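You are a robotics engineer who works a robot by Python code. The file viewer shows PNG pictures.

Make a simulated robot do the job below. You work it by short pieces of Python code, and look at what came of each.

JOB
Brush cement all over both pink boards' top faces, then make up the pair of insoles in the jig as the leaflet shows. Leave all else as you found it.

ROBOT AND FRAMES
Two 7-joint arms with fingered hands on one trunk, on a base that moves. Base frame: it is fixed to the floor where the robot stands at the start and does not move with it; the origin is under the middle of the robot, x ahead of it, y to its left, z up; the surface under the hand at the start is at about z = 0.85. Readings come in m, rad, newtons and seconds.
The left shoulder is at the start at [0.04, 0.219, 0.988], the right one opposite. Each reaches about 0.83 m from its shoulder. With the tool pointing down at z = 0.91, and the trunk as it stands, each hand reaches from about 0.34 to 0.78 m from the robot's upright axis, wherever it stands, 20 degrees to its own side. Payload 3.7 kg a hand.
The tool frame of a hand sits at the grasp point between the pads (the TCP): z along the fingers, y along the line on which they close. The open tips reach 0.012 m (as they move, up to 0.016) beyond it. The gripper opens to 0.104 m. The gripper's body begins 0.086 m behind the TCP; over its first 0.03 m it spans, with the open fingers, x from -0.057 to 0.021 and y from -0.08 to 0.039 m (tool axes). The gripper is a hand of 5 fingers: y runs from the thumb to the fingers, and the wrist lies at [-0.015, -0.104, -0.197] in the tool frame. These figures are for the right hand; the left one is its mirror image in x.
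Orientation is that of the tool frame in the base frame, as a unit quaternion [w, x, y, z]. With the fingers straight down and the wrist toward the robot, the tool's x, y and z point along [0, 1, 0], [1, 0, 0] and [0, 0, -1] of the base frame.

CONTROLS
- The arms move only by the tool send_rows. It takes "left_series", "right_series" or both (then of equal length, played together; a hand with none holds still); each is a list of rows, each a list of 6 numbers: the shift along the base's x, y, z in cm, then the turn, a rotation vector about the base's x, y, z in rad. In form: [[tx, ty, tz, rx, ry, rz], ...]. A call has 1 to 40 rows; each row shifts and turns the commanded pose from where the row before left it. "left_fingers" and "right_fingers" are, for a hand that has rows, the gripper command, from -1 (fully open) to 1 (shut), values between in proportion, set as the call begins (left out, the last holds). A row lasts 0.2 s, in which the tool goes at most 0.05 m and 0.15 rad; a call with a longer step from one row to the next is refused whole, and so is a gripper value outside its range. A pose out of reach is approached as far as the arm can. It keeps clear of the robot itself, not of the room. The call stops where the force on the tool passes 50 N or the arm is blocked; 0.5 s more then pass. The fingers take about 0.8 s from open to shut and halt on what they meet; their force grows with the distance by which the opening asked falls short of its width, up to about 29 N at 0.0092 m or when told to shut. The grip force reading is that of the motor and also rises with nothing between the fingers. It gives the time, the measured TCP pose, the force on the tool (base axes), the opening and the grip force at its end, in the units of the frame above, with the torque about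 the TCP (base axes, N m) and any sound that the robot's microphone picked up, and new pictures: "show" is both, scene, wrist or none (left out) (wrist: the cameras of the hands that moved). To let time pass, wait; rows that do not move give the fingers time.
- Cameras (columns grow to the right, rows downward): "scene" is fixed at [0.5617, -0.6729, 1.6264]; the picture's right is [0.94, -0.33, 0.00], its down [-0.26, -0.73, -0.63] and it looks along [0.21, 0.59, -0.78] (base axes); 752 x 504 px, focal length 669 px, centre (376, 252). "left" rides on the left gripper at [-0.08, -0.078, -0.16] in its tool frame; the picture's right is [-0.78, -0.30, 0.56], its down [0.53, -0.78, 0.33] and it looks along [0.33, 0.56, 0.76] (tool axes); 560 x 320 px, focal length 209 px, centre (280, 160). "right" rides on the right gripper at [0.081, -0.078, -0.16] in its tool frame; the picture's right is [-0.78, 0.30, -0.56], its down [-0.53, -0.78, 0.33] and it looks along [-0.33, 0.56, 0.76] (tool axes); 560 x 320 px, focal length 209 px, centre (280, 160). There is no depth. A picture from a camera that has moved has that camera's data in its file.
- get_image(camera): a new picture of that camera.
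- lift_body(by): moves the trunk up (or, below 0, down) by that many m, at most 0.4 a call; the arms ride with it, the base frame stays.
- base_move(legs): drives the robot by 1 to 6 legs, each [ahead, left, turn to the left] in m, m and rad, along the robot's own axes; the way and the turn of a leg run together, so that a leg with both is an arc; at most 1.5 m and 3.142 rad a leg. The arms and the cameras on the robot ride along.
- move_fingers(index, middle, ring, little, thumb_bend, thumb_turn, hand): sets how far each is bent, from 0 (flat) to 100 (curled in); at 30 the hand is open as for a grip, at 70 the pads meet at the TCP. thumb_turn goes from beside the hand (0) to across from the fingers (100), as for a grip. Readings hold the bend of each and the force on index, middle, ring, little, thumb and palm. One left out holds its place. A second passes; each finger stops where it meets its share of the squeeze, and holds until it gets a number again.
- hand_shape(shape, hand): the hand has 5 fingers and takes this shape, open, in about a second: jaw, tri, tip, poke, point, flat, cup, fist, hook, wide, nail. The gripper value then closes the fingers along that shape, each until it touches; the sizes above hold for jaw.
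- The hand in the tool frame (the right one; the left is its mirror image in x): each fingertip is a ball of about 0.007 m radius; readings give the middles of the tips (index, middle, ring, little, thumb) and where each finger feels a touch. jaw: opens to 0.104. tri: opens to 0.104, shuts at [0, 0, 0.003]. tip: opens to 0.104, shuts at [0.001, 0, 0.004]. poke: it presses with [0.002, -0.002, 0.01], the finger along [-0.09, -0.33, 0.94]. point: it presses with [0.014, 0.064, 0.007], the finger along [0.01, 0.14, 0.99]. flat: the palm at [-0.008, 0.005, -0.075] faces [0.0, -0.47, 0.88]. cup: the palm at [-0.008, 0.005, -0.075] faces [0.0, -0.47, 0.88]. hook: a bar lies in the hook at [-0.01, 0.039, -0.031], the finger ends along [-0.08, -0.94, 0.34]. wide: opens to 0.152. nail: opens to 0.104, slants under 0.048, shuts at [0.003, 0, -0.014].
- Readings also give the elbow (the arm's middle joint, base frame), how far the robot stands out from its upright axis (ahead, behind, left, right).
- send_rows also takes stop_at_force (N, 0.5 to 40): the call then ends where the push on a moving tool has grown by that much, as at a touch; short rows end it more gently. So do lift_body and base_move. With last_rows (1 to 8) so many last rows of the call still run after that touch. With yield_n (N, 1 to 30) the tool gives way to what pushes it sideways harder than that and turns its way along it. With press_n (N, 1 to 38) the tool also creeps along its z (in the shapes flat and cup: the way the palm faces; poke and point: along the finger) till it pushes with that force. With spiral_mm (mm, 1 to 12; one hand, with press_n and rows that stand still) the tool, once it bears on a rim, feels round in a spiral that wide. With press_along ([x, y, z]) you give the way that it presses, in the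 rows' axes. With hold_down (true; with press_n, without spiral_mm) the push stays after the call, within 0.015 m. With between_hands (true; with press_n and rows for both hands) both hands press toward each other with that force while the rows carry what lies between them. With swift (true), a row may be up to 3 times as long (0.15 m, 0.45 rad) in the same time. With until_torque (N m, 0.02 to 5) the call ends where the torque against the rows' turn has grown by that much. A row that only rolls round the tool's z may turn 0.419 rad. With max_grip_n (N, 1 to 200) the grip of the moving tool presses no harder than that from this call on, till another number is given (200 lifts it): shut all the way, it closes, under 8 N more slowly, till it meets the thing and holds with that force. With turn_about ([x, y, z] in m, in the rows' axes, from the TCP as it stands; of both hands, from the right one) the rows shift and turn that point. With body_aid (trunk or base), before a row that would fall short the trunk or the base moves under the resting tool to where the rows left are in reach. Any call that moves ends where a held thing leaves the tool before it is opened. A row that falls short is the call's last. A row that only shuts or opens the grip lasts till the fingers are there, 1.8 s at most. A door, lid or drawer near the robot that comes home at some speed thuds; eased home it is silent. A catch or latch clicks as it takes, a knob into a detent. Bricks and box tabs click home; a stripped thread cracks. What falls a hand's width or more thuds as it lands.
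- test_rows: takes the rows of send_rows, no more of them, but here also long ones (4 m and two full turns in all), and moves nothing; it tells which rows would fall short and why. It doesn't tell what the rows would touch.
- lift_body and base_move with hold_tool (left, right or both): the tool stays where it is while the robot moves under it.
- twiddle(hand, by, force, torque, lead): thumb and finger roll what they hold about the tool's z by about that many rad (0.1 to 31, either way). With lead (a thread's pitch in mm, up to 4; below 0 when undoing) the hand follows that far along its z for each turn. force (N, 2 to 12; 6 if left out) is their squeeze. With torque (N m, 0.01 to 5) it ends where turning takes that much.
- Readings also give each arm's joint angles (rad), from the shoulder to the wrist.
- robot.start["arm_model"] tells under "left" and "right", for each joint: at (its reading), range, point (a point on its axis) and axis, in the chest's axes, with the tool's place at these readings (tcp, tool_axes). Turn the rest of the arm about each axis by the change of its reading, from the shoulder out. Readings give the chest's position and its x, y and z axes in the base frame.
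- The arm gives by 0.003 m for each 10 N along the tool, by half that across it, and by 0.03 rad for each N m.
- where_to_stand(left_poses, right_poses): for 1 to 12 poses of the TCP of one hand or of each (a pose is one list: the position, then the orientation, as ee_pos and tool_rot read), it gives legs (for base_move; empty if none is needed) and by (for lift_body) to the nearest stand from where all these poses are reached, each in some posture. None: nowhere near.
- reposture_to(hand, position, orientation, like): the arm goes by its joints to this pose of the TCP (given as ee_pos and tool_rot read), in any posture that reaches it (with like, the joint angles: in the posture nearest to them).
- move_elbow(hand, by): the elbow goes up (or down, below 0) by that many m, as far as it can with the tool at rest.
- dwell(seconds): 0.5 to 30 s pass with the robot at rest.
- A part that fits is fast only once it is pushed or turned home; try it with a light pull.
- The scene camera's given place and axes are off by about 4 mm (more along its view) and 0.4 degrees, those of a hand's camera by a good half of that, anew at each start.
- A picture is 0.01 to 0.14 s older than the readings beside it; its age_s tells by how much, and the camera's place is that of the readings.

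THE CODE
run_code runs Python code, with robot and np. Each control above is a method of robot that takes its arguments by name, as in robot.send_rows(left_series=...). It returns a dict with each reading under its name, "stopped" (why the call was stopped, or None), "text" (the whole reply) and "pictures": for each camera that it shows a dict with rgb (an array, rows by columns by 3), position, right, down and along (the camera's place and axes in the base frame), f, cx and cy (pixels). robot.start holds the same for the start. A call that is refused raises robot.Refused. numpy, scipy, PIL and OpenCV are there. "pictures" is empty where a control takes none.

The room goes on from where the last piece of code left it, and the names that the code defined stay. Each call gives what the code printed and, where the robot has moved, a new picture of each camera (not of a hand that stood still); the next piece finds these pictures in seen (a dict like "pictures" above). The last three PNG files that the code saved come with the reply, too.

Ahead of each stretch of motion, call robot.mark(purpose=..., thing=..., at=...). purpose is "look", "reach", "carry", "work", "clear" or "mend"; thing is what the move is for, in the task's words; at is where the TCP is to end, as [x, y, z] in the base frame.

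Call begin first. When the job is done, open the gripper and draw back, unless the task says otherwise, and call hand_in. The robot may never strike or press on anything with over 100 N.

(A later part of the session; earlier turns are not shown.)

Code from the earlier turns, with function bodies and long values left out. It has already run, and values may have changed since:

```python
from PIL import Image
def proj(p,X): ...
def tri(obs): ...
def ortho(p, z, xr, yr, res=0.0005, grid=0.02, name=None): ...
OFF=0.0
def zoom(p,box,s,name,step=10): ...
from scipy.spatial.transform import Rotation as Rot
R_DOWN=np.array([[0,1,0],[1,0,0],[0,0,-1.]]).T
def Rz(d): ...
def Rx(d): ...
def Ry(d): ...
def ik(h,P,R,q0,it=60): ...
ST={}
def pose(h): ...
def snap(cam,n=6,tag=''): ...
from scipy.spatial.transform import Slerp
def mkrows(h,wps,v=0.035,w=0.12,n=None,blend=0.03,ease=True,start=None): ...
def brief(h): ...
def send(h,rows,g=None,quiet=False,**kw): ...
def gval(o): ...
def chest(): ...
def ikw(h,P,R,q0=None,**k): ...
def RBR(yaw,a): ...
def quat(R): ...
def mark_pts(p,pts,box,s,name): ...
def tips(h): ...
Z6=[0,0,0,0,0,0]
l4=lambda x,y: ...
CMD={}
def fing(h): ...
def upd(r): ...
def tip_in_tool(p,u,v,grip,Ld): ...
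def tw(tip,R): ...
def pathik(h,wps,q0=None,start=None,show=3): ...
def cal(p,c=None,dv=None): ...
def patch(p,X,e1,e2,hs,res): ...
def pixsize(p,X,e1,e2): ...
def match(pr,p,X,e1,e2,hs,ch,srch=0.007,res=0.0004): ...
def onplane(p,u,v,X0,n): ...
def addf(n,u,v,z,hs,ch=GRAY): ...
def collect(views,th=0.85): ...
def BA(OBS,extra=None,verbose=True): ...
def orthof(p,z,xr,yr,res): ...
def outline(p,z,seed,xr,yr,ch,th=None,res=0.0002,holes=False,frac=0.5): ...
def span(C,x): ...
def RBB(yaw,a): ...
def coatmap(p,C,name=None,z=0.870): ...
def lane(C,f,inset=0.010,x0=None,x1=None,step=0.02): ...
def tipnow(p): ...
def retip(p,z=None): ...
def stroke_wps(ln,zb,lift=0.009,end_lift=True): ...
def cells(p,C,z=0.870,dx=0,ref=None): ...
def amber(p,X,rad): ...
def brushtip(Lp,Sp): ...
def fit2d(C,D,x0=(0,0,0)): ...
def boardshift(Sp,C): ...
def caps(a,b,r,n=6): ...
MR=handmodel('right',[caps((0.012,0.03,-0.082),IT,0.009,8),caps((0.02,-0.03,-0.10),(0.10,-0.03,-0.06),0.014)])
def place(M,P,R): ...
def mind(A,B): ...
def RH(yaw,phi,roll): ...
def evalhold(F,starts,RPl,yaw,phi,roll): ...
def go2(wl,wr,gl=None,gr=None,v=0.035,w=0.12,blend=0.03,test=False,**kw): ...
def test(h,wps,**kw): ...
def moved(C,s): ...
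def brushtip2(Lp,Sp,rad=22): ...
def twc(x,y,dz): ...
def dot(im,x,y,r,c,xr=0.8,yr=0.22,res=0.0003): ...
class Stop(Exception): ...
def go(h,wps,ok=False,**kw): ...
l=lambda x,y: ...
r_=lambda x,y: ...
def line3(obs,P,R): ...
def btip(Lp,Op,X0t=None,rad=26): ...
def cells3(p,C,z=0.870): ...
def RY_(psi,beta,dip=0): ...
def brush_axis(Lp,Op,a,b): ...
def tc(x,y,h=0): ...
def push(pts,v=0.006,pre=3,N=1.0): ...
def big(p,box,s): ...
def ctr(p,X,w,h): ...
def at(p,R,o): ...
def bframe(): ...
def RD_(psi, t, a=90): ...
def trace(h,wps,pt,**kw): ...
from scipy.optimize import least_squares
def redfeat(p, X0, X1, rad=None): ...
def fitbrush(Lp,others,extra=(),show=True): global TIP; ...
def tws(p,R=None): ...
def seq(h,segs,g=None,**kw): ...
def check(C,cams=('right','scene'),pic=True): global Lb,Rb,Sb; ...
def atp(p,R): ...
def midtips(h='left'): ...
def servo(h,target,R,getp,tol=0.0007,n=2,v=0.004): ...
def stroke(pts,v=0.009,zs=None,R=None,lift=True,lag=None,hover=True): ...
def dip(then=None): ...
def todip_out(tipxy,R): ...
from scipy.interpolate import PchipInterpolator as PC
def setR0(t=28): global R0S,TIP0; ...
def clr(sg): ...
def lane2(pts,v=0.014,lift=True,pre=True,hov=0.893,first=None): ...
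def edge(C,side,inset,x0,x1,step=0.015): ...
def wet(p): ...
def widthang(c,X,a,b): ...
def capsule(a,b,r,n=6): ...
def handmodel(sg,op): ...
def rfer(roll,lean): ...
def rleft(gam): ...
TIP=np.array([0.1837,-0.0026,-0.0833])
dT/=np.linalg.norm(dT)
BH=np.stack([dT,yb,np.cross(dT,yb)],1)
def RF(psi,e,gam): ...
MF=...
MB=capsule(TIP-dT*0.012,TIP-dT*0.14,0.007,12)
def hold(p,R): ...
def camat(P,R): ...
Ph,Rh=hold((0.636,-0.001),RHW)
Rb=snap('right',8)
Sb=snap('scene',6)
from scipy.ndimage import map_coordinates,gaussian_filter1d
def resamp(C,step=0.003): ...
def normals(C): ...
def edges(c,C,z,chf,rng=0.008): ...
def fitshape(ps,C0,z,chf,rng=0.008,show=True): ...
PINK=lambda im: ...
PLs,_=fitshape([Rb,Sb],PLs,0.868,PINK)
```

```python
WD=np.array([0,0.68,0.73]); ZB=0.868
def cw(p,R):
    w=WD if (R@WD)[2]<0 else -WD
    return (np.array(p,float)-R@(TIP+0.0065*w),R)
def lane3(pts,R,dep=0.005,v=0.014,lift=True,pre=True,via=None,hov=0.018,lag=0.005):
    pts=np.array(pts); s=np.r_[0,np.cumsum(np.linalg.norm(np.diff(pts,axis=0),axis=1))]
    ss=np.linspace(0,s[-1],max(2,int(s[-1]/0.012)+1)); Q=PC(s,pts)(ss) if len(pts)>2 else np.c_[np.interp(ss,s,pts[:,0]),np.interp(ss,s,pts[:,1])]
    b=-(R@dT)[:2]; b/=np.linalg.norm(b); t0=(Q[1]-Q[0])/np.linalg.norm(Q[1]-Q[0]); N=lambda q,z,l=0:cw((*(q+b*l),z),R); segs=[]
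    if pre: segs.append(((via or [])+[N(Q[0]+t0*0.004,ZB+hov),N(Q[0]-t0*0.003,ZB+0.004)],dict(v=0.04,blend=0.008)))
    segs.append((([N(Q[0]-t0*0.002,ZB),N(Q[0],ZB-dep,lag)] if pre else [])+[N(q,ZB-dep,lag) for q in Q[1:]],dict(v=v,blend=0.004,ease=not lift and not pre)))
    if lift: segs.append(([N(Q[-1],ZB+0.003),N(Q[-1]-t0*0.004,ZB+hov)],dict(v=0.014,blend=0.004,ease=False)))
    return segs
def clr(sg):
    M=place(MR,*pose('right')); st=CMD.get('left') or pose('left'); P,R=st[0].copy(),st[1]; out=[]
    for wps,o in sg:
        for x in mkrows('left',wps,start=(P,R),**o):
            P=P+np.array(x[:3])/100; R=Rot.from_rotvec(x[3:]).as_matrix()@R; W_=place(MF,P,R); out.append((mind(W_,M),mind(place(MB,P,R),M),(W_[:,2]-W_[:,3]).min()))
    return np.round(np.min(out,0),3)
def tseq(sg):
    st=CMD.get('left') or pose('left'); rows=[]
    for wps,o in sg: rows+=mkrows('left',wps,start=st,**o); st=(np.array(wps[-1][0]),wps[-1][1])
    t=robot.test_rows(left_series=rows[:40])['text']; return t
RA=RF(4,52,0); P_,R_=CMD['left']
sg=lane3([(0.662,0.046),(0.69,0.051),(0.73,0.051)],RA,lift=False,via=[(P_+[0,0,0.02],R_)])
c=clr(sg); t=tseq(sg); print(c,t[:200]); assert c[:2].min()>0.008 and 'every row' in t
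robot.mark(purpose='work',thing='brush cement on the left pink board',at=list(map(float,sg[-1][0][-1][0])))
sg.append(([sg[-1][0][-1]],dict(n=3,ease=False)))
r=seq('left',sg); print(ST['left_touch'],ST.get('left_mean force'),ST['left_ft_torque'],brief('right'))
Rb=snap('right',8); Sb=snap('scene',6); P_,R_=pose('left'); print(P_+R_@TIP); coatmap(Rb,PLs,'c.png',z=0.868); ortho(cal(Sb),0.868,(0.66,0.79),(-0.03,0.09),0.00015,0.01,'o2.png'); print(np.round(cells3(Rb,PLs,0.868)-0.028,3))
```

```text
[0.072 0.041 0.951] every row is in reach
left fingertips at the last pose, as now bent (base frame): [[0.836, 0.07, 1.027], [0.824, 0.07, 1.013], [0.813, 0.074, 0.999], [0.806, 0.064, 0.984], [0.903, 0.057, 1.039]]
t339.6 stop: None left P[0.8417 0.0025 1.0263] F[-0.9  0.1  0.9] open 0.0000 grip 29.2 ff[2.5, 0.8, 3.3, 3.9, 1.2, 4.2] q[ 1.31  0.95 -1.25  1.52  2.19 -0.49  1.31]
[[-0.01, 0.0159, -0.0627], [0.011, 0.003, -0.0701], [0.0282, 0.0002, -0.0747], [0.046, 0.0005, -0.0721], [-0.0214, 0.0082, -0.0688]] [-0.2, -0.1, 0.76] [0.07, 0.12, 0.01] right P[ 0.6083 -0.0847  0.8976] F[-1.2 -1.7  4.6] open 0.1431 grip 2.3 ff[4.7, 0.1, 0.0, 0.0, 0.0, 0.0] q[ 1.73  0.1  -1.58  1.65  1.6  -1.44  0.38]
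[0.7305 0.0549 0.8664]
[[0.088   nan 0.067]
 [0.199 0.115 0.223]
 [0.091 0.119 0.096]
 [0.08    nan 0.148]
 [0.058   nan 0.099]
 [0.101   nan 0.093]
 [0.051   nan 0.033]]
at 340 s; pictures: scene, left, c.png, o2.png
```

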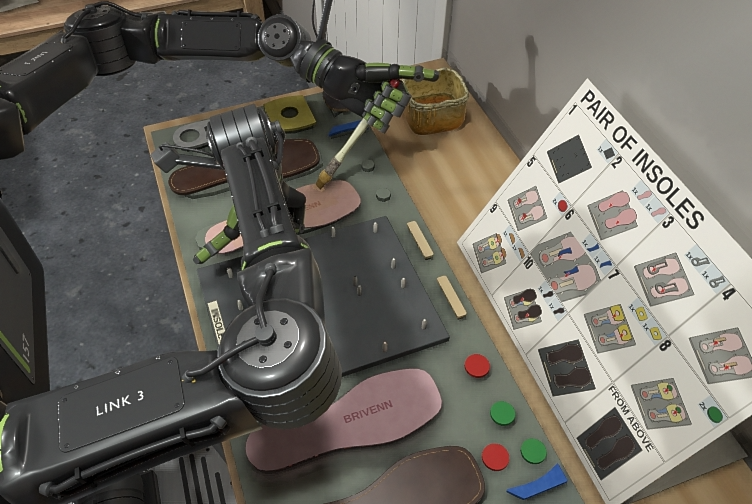

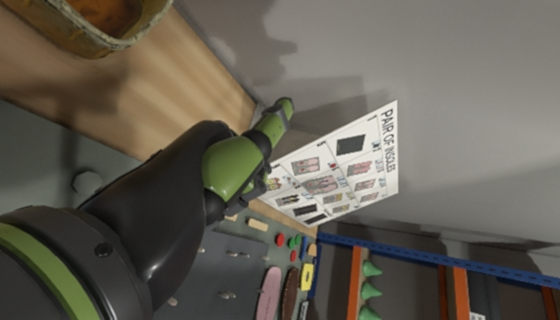

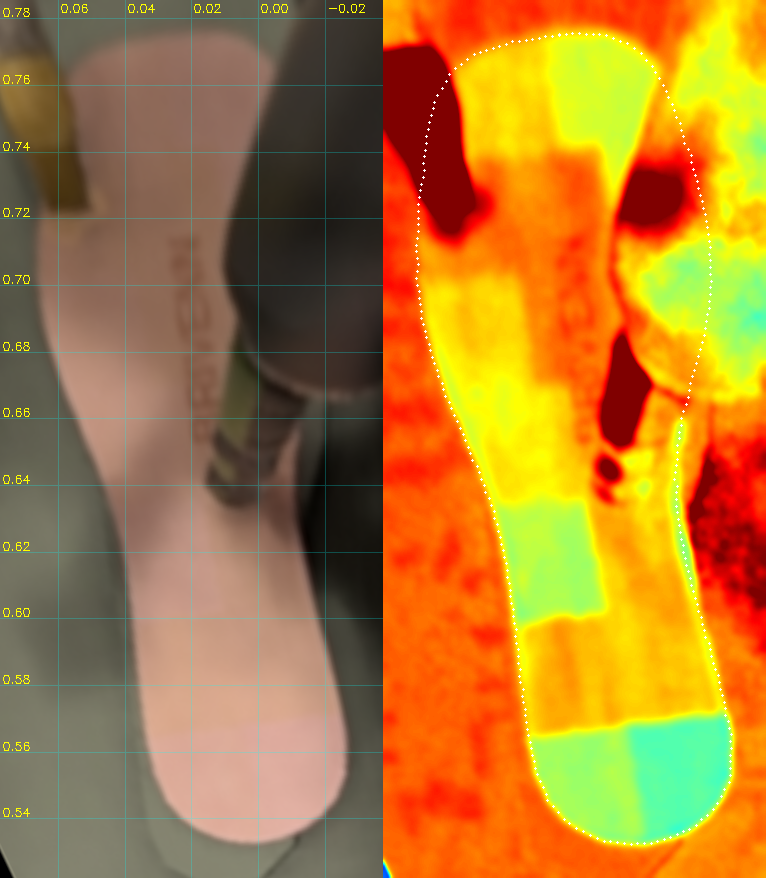

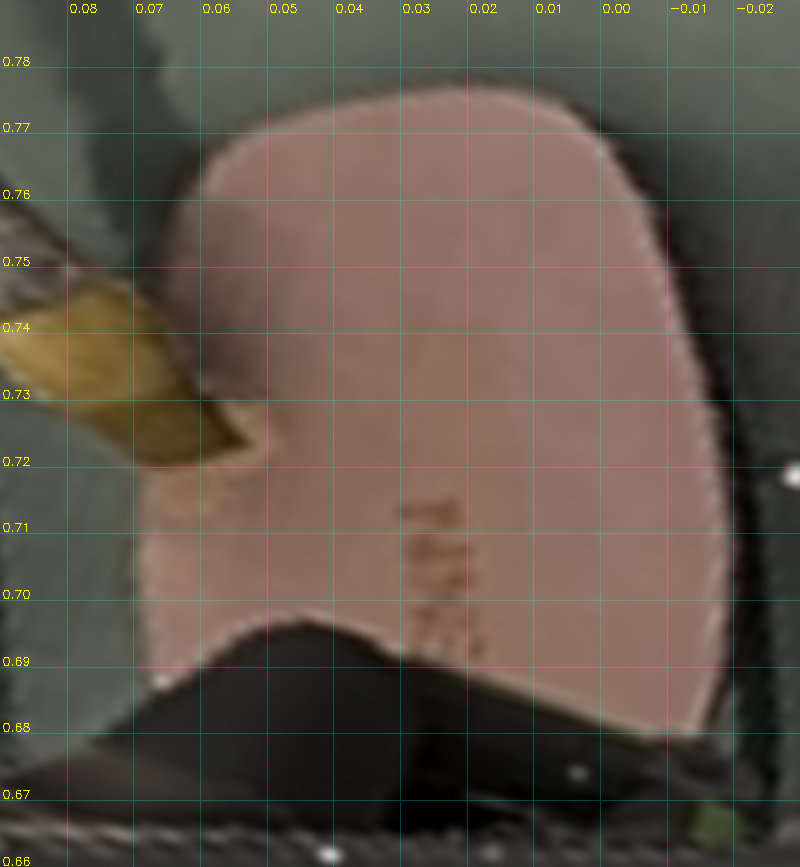

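```python
r=seq('left',lane3([(0.73,0.051),(0.75,0.048),(0.770,0.043)],RA,pre=False)); print(ST['left_touch'])
Rb=snap('right',8); Sb=snap('scene',8); P_,R_=pose('left'); X=P_+R_@TIP
us,ur=proj(cal(Sb),X),proj(cal(Rb),X); print(us,ur)
zoom(Sb,(int(us[0])-20,int(us[1])-45,int(us[0])+40,int(us[1])+15),14,'z3.png',step=5); zoom(Rb,(int(ur[0])-20,int(ur[1])-30,int(ur[0])+60,int(ur[1])+25),14,'z2.png',step=5)
```

```text
t341.1 stop: None left P[ 0.8721 -0.004   1.0486] F[ 1.  -0.3  0.7] open 0.0000 grip 20.7 ff[1.7, 1.0, 3.0, 3.3, 1.6, 4.2] q[ 1.36  0.84 -1.22  1.37  2.18 -0.57  1.31]
[[-0.0094, 0.0165, -0.0638], [0.0107, 0.0026, -0.0697], [0.0277, 0.0133, -0.0667], [0.0453, -0.0001, -0.0706], [-0.0211, 0.0074, -0.0692]]
[344.2371 177.287 ] [402.1492 102.0013]
at 341 s; pictures: scene, left, z3.png, z2.png
```

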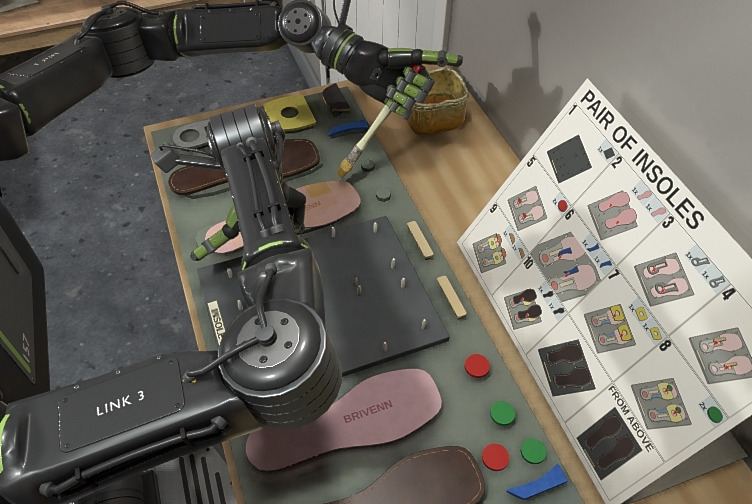

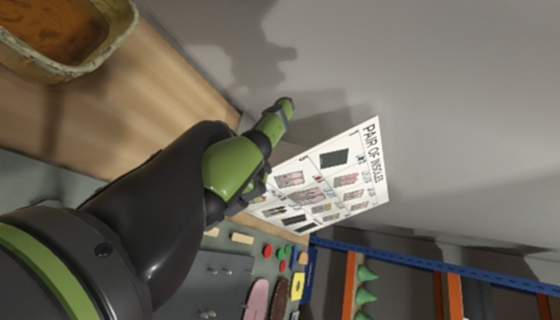

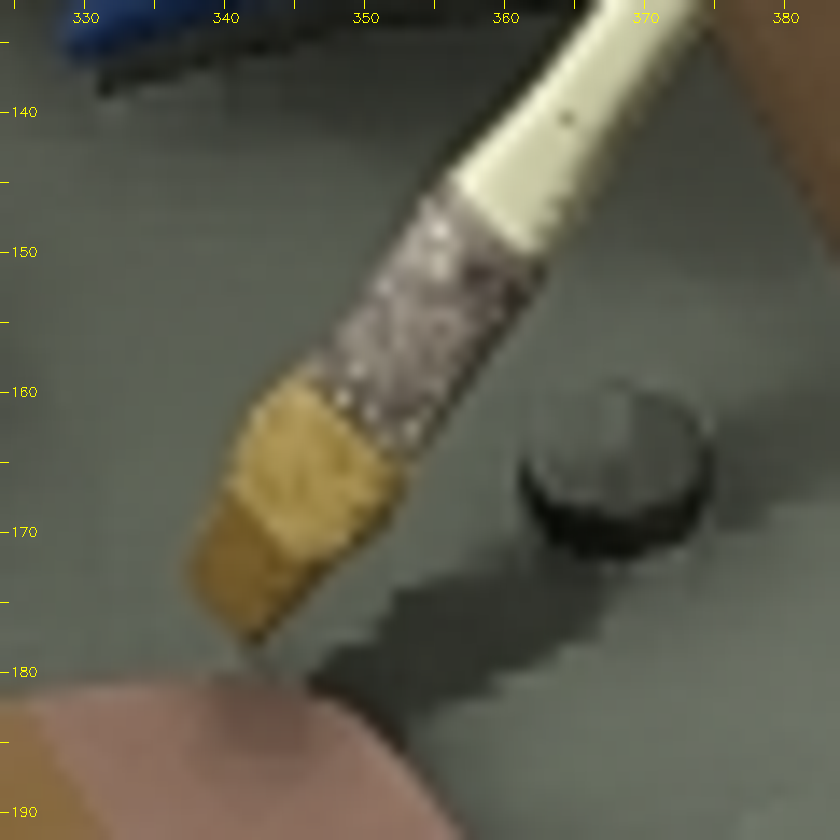

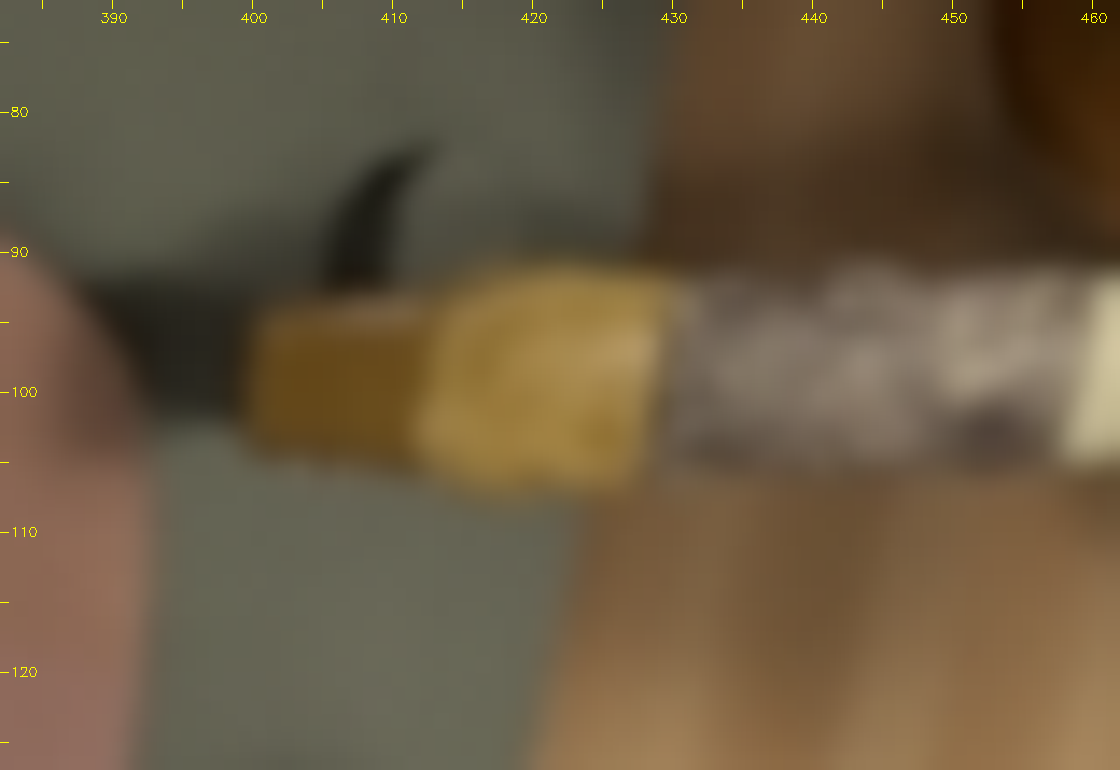

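```python
coatmap(Rb,PLs,'c.png',z=0.868); ortho(cal(Sb),0.868,(0.66,0.79),(-0.03,0.09),0.00015,0.01,'o2.png'); print(np.round(np.c_[cells3(Rb,PLs,0.868)-0.028,cells3(Sb,PLs,0.868)],3))
Rc,Sc_=cal(Rb),cal(Sb)
c1,res=tri([(Rc,399.3,104.5),(Sc_,341.8,178)]); print(c1,res)
c2,res=tri([(Rc,400.3,94),(Sc_,337.2,173)]); print(c2,res)
F1,res=tri([(Rc,459,98),(Sc_,359.5,147.5)]); print(F1,res)
print(R_.T@((c1+c2)/2-P_),R_.T@(c1-c2),R_.T@((c1+c2)/2-F1))
```

```text
[[0.114   nan 0.067 0.113   nan 0.065]
 [0.259 0.114 0.22  0.296 0.124 0.065]
 [0.091 0.119 0.126 0.065 0.141 0.091]
 [0.08    nan 0.147 0.035   nan 0.019]
 [0.059   nan 0.099 0.008   nan 0.01 ]
 [0.1     nan 0.093 0.092   nan 0.08 ]
 [0.051   nan 0.033 0.417   nan 0.03 ]]
[0.7564 0.0435 0.89  ] [array([ 1. , -0.7]), array([-0.1,  0.8])]
[0.7526 0.0554 0.8912] [array([ 0.9, -0.7]), array([-0. ,  0.8])]
[0.7896 0.0533 0.9356] [array([ 0.8, -0.5]), array([0. , 0.5])]
[ 0.1849 -0.0099 -0.0859] [0.001  0.0031 0.012 ] [ 0.0566 -0.0053 -0.0059]
at 341 s; pictures: c.png, o2.png
```

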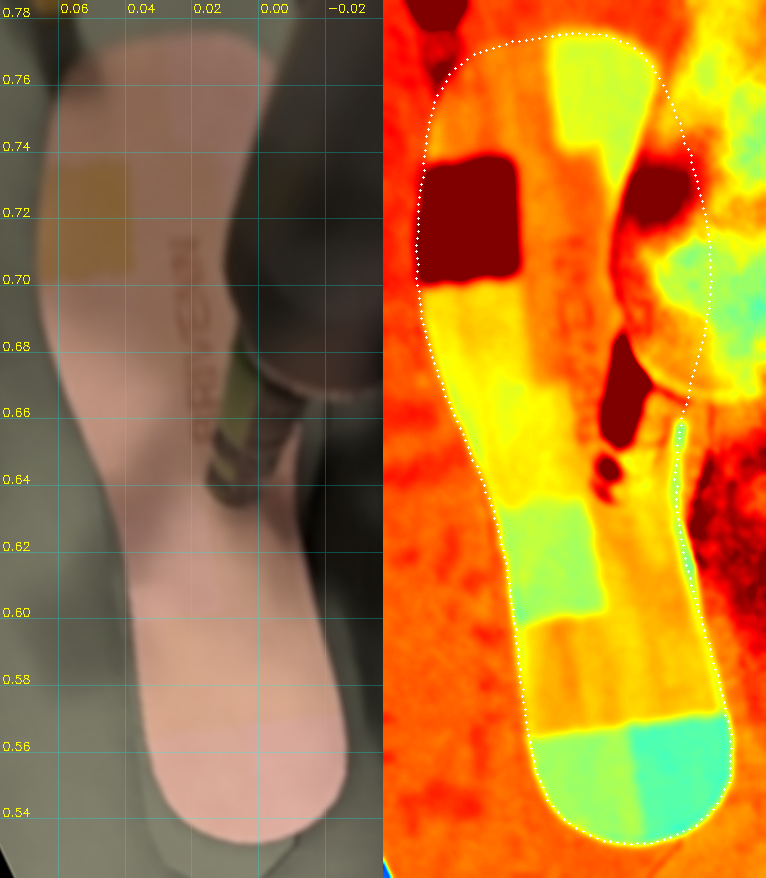

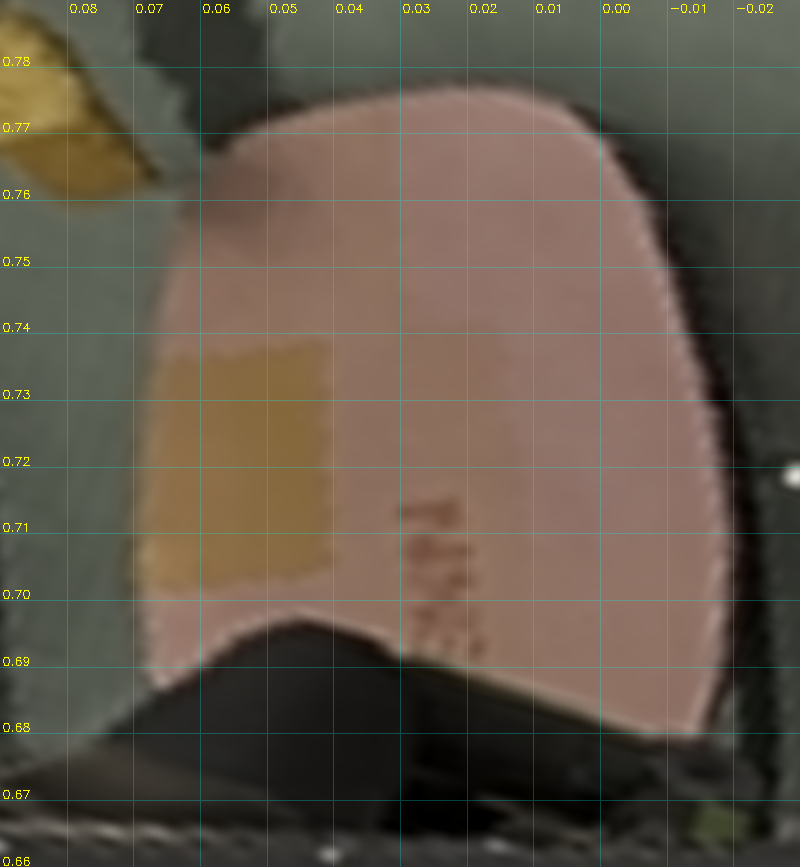

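```python
TIP=np.array([0.1849,-0.0099,-0.0859]); dT=np.array([0.989,-0.095,-0.11]); dT/=np.linalg.norm(dT)
def cw(p,R): return (np.array(p,float)+[0,0,0.002]-R@TIP,R)
MB=capsule(TIP-dT*0.012,TIP-dT*0.14,0.007,12)
RDIP=Rz(45)@Ry(-14)@Rx(-78)@R_DOWN@BH.T; print(RDIP@dT,ikw('left',*tw((0.961,0.175,0.872),RDIP),it=60))
def tiles(p,C):
    return np.round(cells3(p,C,0.868)-(0.028 if p['cam']=='right' else 0),2)
def look(C,name='c.png'):
    global Rb,Sb
    Rb=snap('right',6); Sb=snap('scene',6)
    xr=(C[:,0].min()-0.01,C[:,0].max()+0.015);yr=(C[:,1].min()-0.012,C[:,1].max()+0.012)
    a=coatmap(Rb,C,z=0.868); b=coatmap(Sb,C,z=0.868); Image.fromarray(np.hstack([a,b])).save(name)
def run(sg,minc=0.006):
    c=clr(sg); t=tseq(sg)
    if c[:2].min()<minc or 'every row' not in t: print(c,t[:400]); raise Stop('plan')
    return seq('left',sg,quiet=True)
RA=RF(4,52,8)
r=run(lane3([(0.655,0.034),(0.70,0.042),(0.771,0.038)],RA,dep=0.004,lag=0.003)); print(brief('left'),ST['left_touch'])
look(PLs); P_,R_=pose('left'); us=proj(cal(Sb),P_+R_@TIP); print(us); zoom(Sb,(int(us[0])-20,int(us[1])-30,int(us[0])+30,int(us[1])+15),10,'z3.png',step=5)
```

```text
[ 0.0278  0.301  -0.9532] (array([ 0.9903,  0.4507, -0.5467,  1.153 ,  0.3009, -0.2386,  1.6715]), np.float64(1.487731815233975e-16), np.float64(0.8520887267348471), array([0.5141, 0.2027, 0.9249]))
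left P[ 0.8912 -0.0156  1.0405] F[-0.6  0.2 -0.2] open 0.0000 grip 21.0 ff[1.5, 1.2, 2.3, 4.8, 1.4, 6.0] q[ 1.49  0.82 -1.43  1.4   1.96 -0.44  1.56] [[-0.01, 0.0159, -0.0623], [0.0116, 0.0031, -0.0687], [0.0281, -0.0003, -0.0744], [0.0444, -0.0011, -0.0714], [-0.0204, 0.0094, -0.0688]]
[349.1566 179.9976]
at 345 s; pictures: scene, left, c.png, z3.png
```

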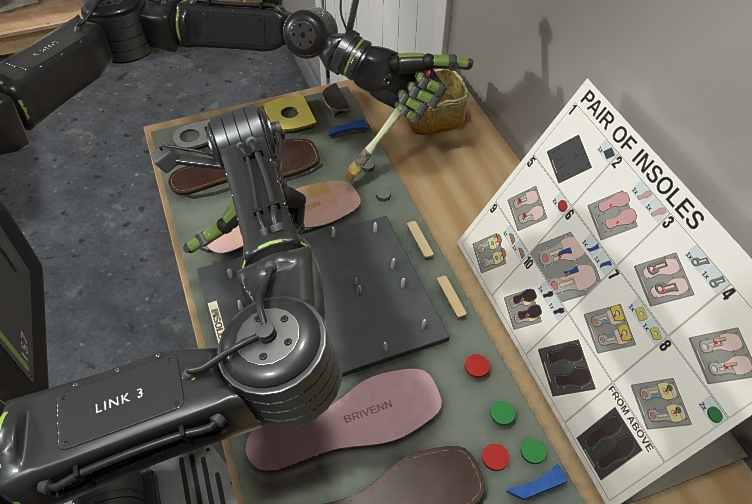

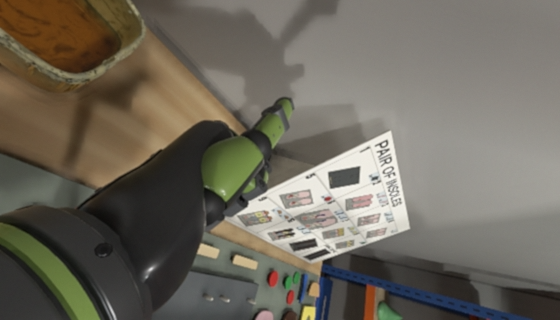

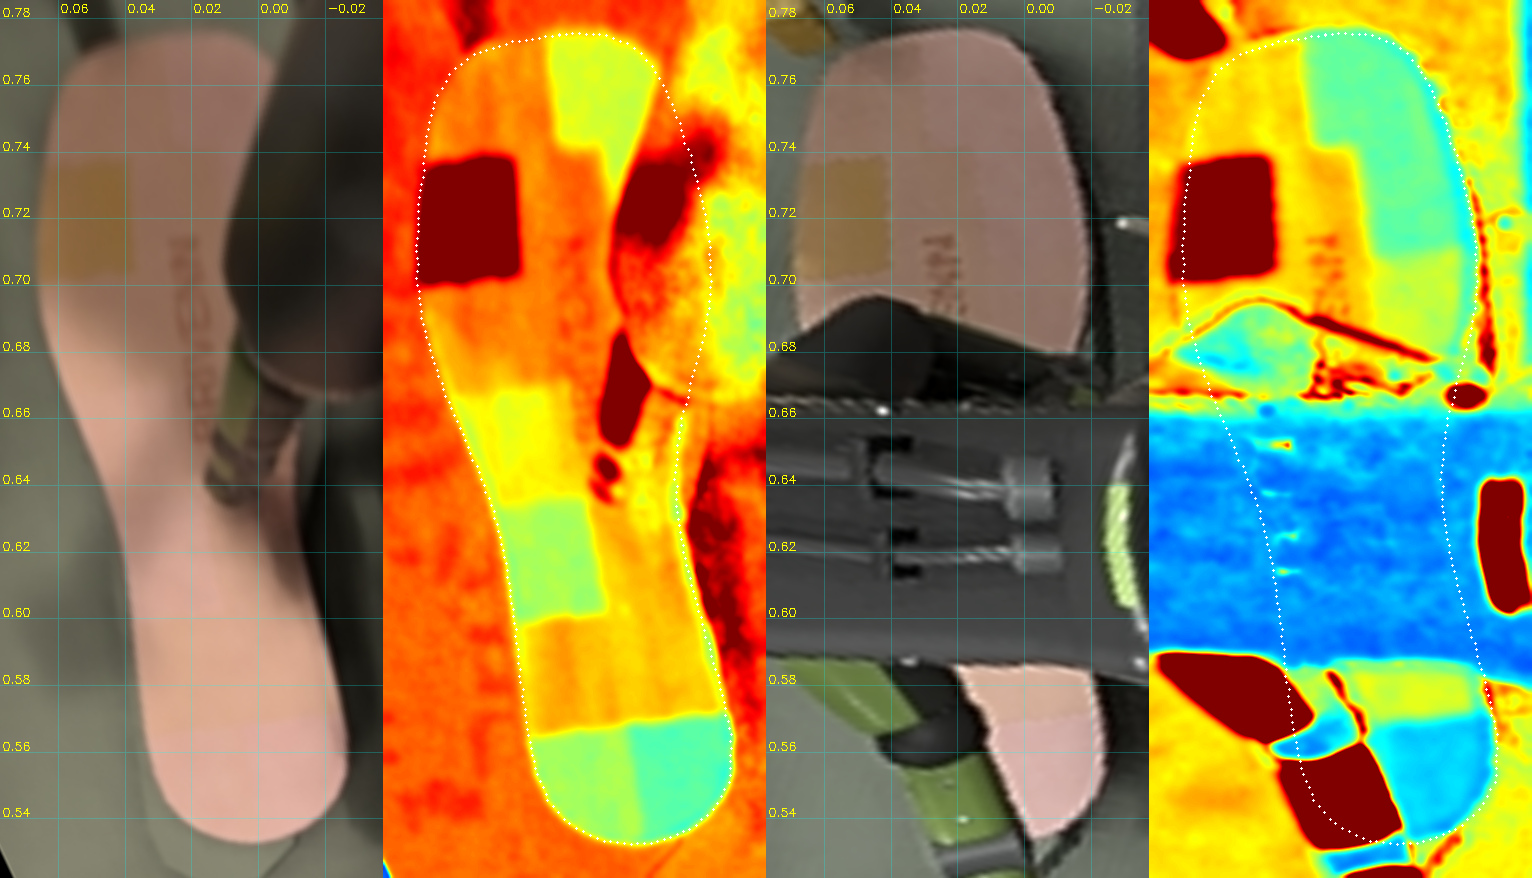

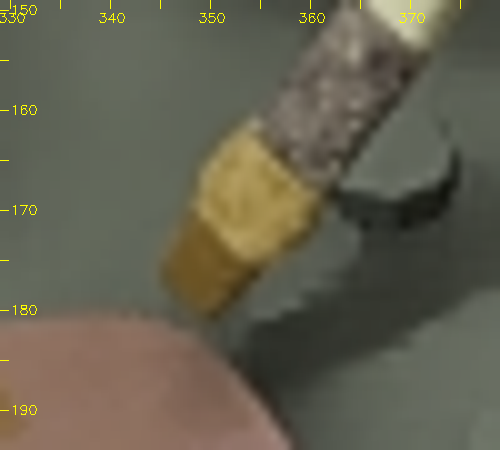

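```python
r=run(lane3([(0.662,0.011),(0.70,0.017),(0.773,0.021)],RA,dep=0.005,lag=0.003,v=0.007)); print(brief('left'),ST['left_touch'])
look(PLs); P_,R_=pose('left'); us=proj(cal(Sb),P_+R_@TIP); print(us); zoom(Sb,(int(us[0])-20,int(us[1])-30,int(us[0])+30,int(us[1])+15),10,'z3.png',step=5)
```

```text
left P[ 0.8933 -0.0338  1.0421] F[-0.2  0.4 -0.6] open 0.0000 grip 20.1 ff[0.9, 1.0, 1.8, 5.5, 0.8, 5.9] q[ 1.56  0.79 -1.51  1.4   1.96 -0.39  1.62] [[-0.01, 0.0156, -0.0619], [0.0112, 0.0032, -0.0692], [0.0292, -0.0001, -0.0751], [0.043, -0.0031, -0.0726], [-0.0212, 0.0089, -0.0695]]
[354.204  187.2615]
at 350 s; pictures: scene, left, c.png, z3.png
```

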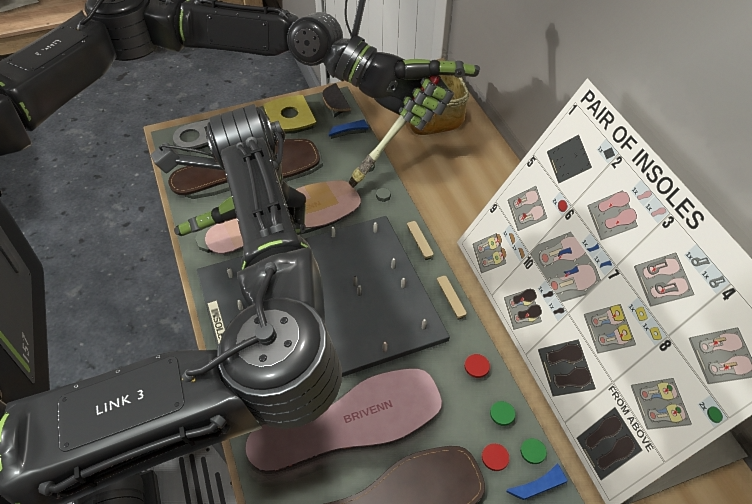

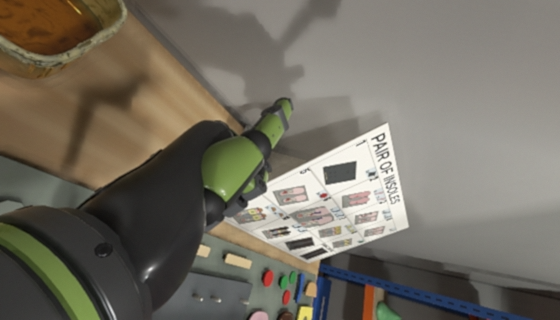

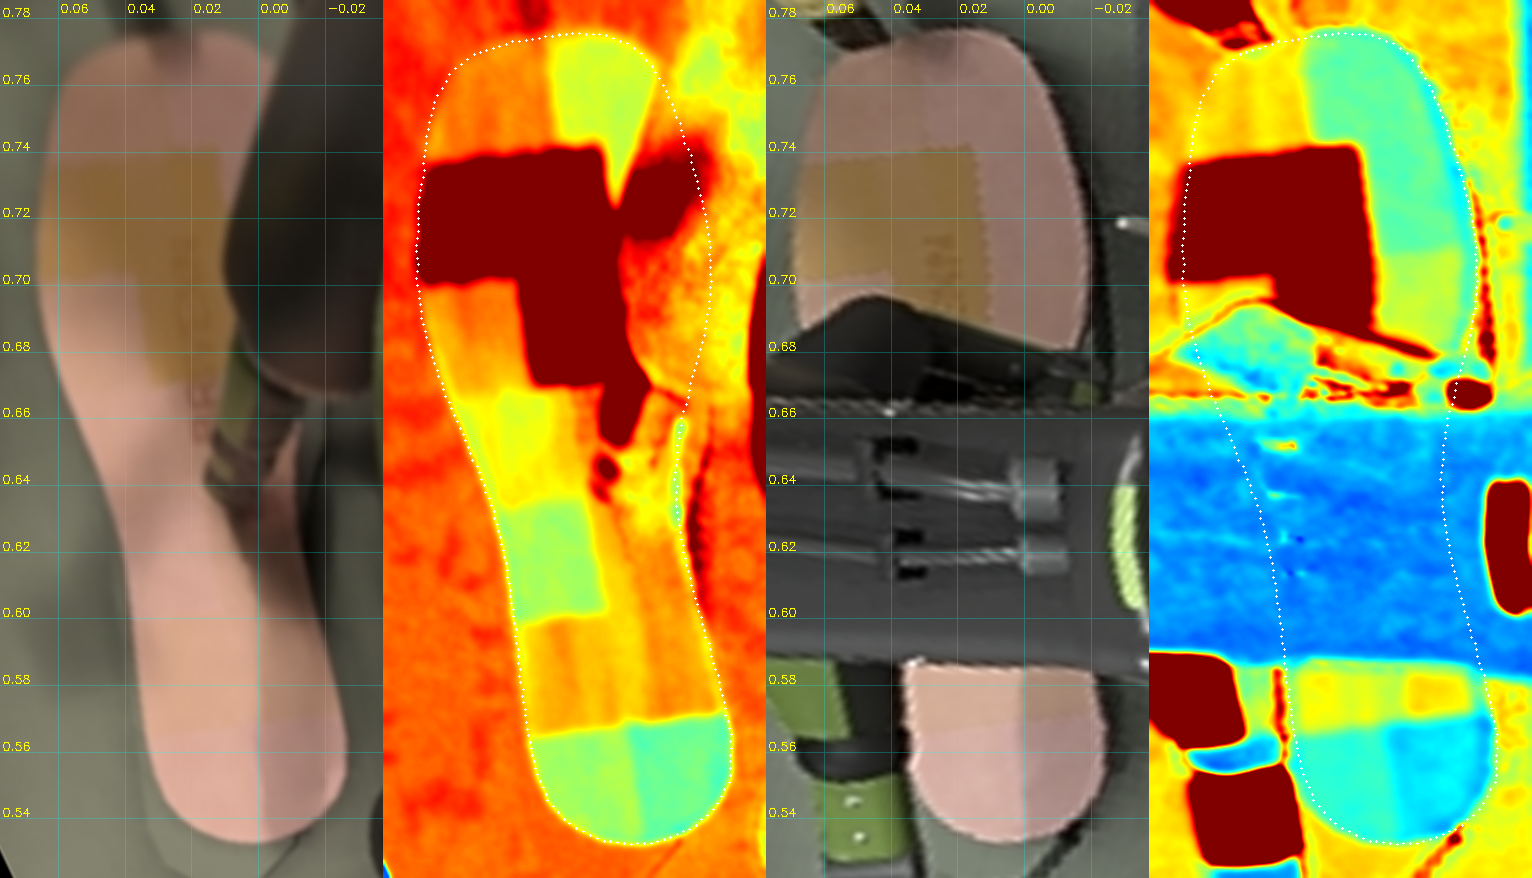

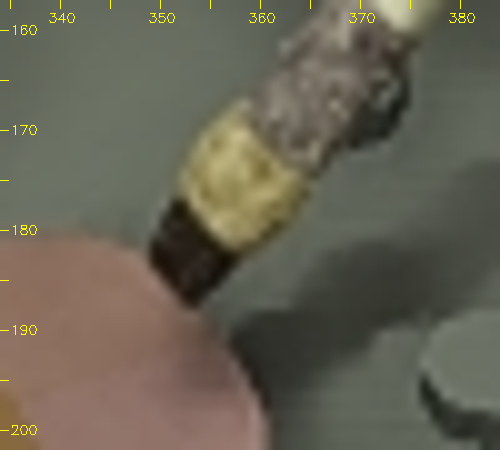

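```python
def refit1(p,uv):
    # move TIP across the brush axis so that it projects onto uv
    global TIP,MB
    P_,R_=pose('left'); c=cal(p); Y=np.array([0,1,0.]);Z=np.array([0,0,1.])
    s=least_squares(lambda x:np.r_[proj(c,P_+R_@(TIP+x[0]*(Y-dT*dT[1])+x[1]*(Z-dT*dT[2])))-np.array(uv),x/0.01],[0,0])
    TIP=TIP+s.x[0]*(Y-dT*dT[1])+s.x[1]*(Z-dT*dT[2]); MB=capsule(TIP-dT*0.012,TIP-dT*0.14,0.007,12); print('TIP',TIP,'shift',s.x)
P_,R_=pose('left'); us=proj(cal(Rb),P_+R_@TIP); print(us); zoom(Rb,(int(us[0])-20,int(us[1])-20,int(us[0])+40,int(us[1])+20),10,'z2.png',step=5)
refit1(Sb,(351,185))
RDIP=Rz(40)@Ry(-10)@Rx(-76)@R_DOWN@BH.T; print(RDIP@dT)
def topot():
    P_,R_=CMD['left']; T_=P_+R_@TIP
    robot.mark(purpose='carry',thing='brush to the cement pot',at=list(map(float,tw((0.961,0.177,0.94),RDIP)[0])))
    mid=np.array([0.5*(T_[0]+0.92),0.5*(T_[1]+0.15),0.94]); Rm=Slerp([0,1],Rot.from_matrix([R_,RDIP]))([0.5])[0].as_matrix()
    return [tw(mid,Rm),tw((0.925,0.155,0.948),RDIP),tw((0.961,0.177,0.938),RDIP)]
wd=topot(); print(np.round(trace('left',wd,TIP,blend=0.015),3).tolist()); t=test('left',wd); assert 'every row' in t
r=go('left',wd,blend=0.015); print(ST['left_elbow'],ST['left_touch'])
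Sb=snap('scene',6); P_,R_=pose('left'); print(proj(cal(Sb),P_+R_@TIP)); zoom(Sb,(370,0,520,150),6,'z3.png')
print(ikw('left',*tw((0.961,0.177,0.872),RDIP)))
```

```text
[402.7505 124.7963]
TIP [ 0.184  -0.0138 -0.0902] shift [-0.004  -0.0044]
[-0.0204  0.2796 -0.9599]
[[0.776, 0.032, 0.897], [0.794, 0.046, 0.907], [0.812, 0.061, 0.919], [0.831, 0.077, 0.931], [0.851, 0.093, 0.939], [0.87, 0.108, 0.94], [0.89, 0.124, 0.942], [0.909, 0.141, 0.945], [0.929, 0.157, 0.946], [0.95, 0.17, 0.941], [0.961, 0.177, 0.938]]
every row is in reach
t352.8 stop: None left P[1.0086 0.069  1.1083] F[ 0.7 -0.2 -0.6] open 0.0000 grip 29.1 ff[0.7, 1.3, 1.5, 6.2, 0.5, 4.4] q[ 1.5   0.65 -1.34  1.05  0.33 -0.16  2.37]
[0.5232, 0.2487, 1.0568] [[-0.0101, 0.0154, -0.0602], [0.0106, 0.0029, -0.0683], [0.0281, 0.0, -0.0748], [0.0438, -0.0015, -0.0734], [-0.0203, 0.0087, -0.0687]]
[434.0932  76.2094]
(array([ 1.2088,  0.5909, -0.9891,  1.0472,  0.3669, -0.1295,  2.0318]), np.float64(1.9003765118315916e-16), np.float64(0.9701294843319026), array([0.522 , 0.2369, 0.9864]))
at 353 s; pictures: scene, left, z2.png, z3.png
```

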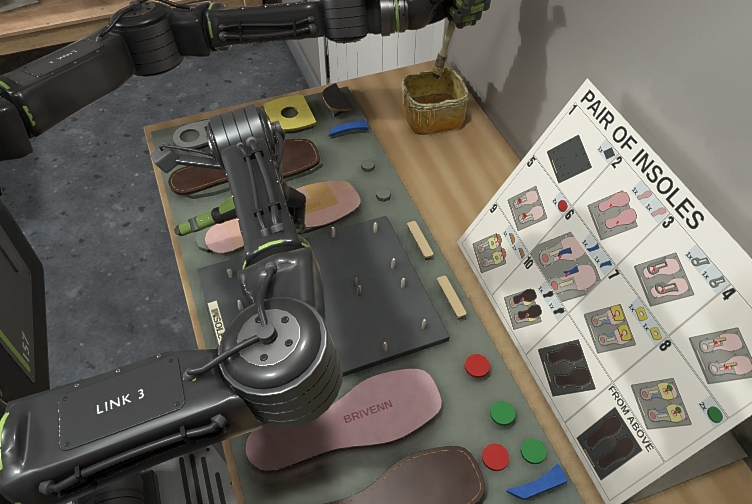

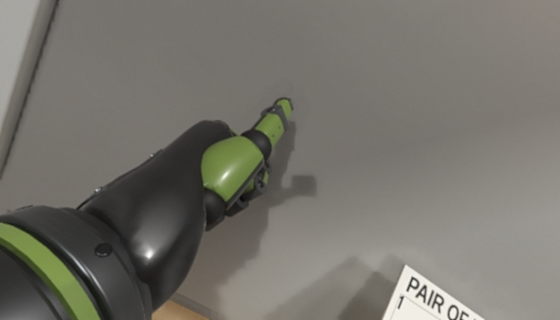

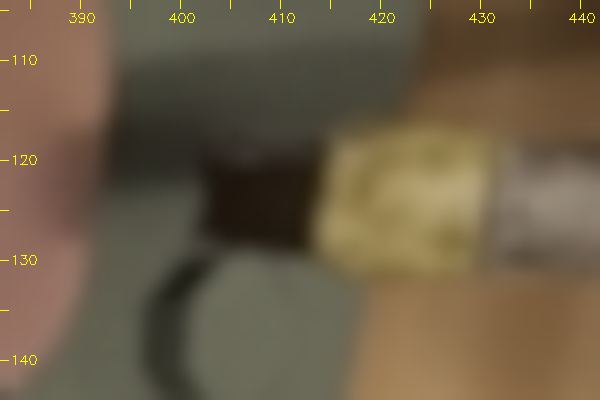

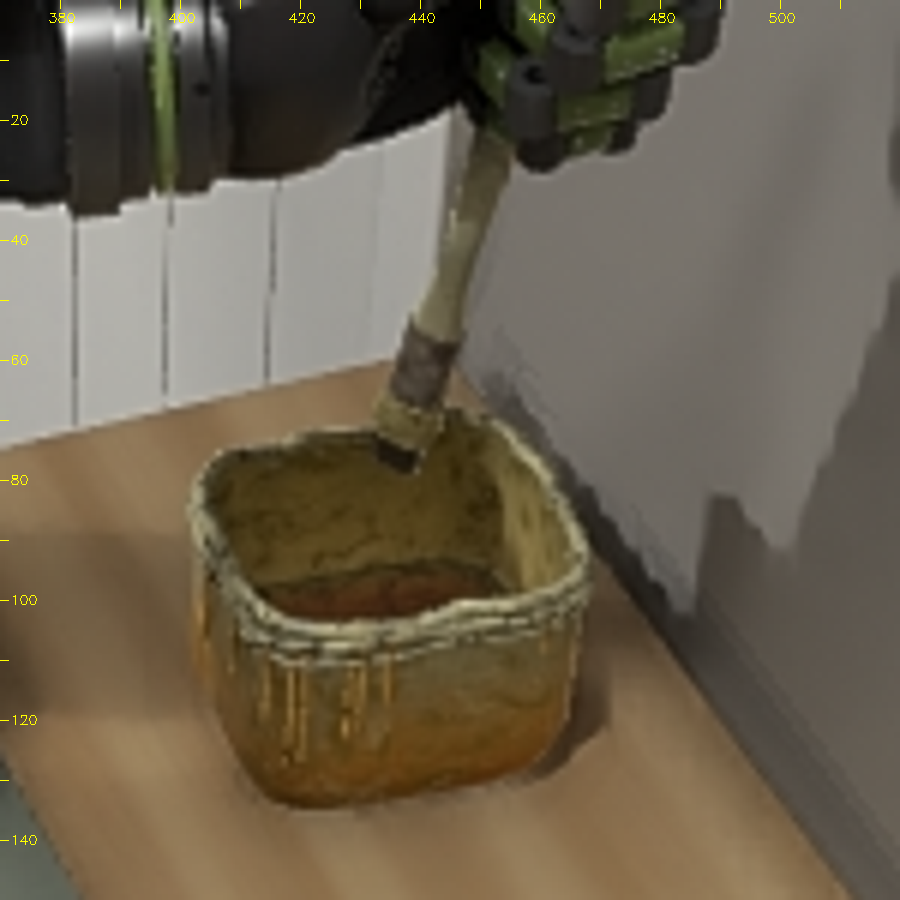

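```python
def dipdown():
    robot.mark(purpose='work',thing='dip the brush in the cement',at=list(map(float,tw((0.961,0.177,0.871),RDIP)[0])))
    return go('left',[tw((0.961,0.177,0.871),RDIP)],v=0.025,post=1,quiet=True)
def outvia(R):
    return [tw((0.961,0.177,0.942),RDIP),tw((0.885,0.13,0.945),Slerp([0,1],Rot.from_matrix([RDIP,R]))([0.35])[0].as_matrix())]
r=dipdown(); print(brief('left'),ST['left_elbow'])
robot.mark(purpose='work',thing='brush cement on the left pink board',at=list(map(float,cw((0.77,0.01,ZB),RA)[0])))
r=run(lane3([(0.654,0.006),(0.70,0.006),(0.74,0.009),(0.770,0.011)],RA,dep=0.004,lag=0.003,via=outvia(RA)+[cw((0.72,0.03,0.905),RA)]))
r=run(lane3([(0.657,-0.003),(0.70,-0.004),(0.735,-0.002),(0.763,0.002)],RA,dep=0.004,lag=0.003))
print(brief('left'),ST['left_touch'])
look(PLs); P_,R_=pose('left'); us=proj(cal(Sb),P_+R_@TIP); print(us); zoom(Sb,(int(us[0])-20,int(us[1])-30,int(us[0])+30,int(us[1])+15),10,'z3.png',step=5)
```

```text
left P[1.0082 0.0712 1.0428] F[0.1 0.6 0.8] open 0.0000 grip 29.4 ff[0.7, 1.2, 1.4, 6.4, 0.5, 4.5] q[ 1.25  0.61 -1.09  1.05  0.16 -0.12  2.31] [0.5228, 0.2387, 1.001]
left P[ 0.8876 -0.055   1.0393] F[-0.3 -0.1 -1.2] open 0.0000 grip 29.1 ff[0.5, 1.2, 0.1, 7.2, 0.0, 0.5] q[ 2.14  0.54 -2.53  1.44  1.21  0.3   2.94] [[-0.0113, 0.0153, -0.0651], [0.0112, 0.0025, -0.0669], None, [0.0436, -0.0025, -0.0796], None]
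[351.4529 195.9216]
at 363 s; pictures: scene, left, c.png, z3.png
```

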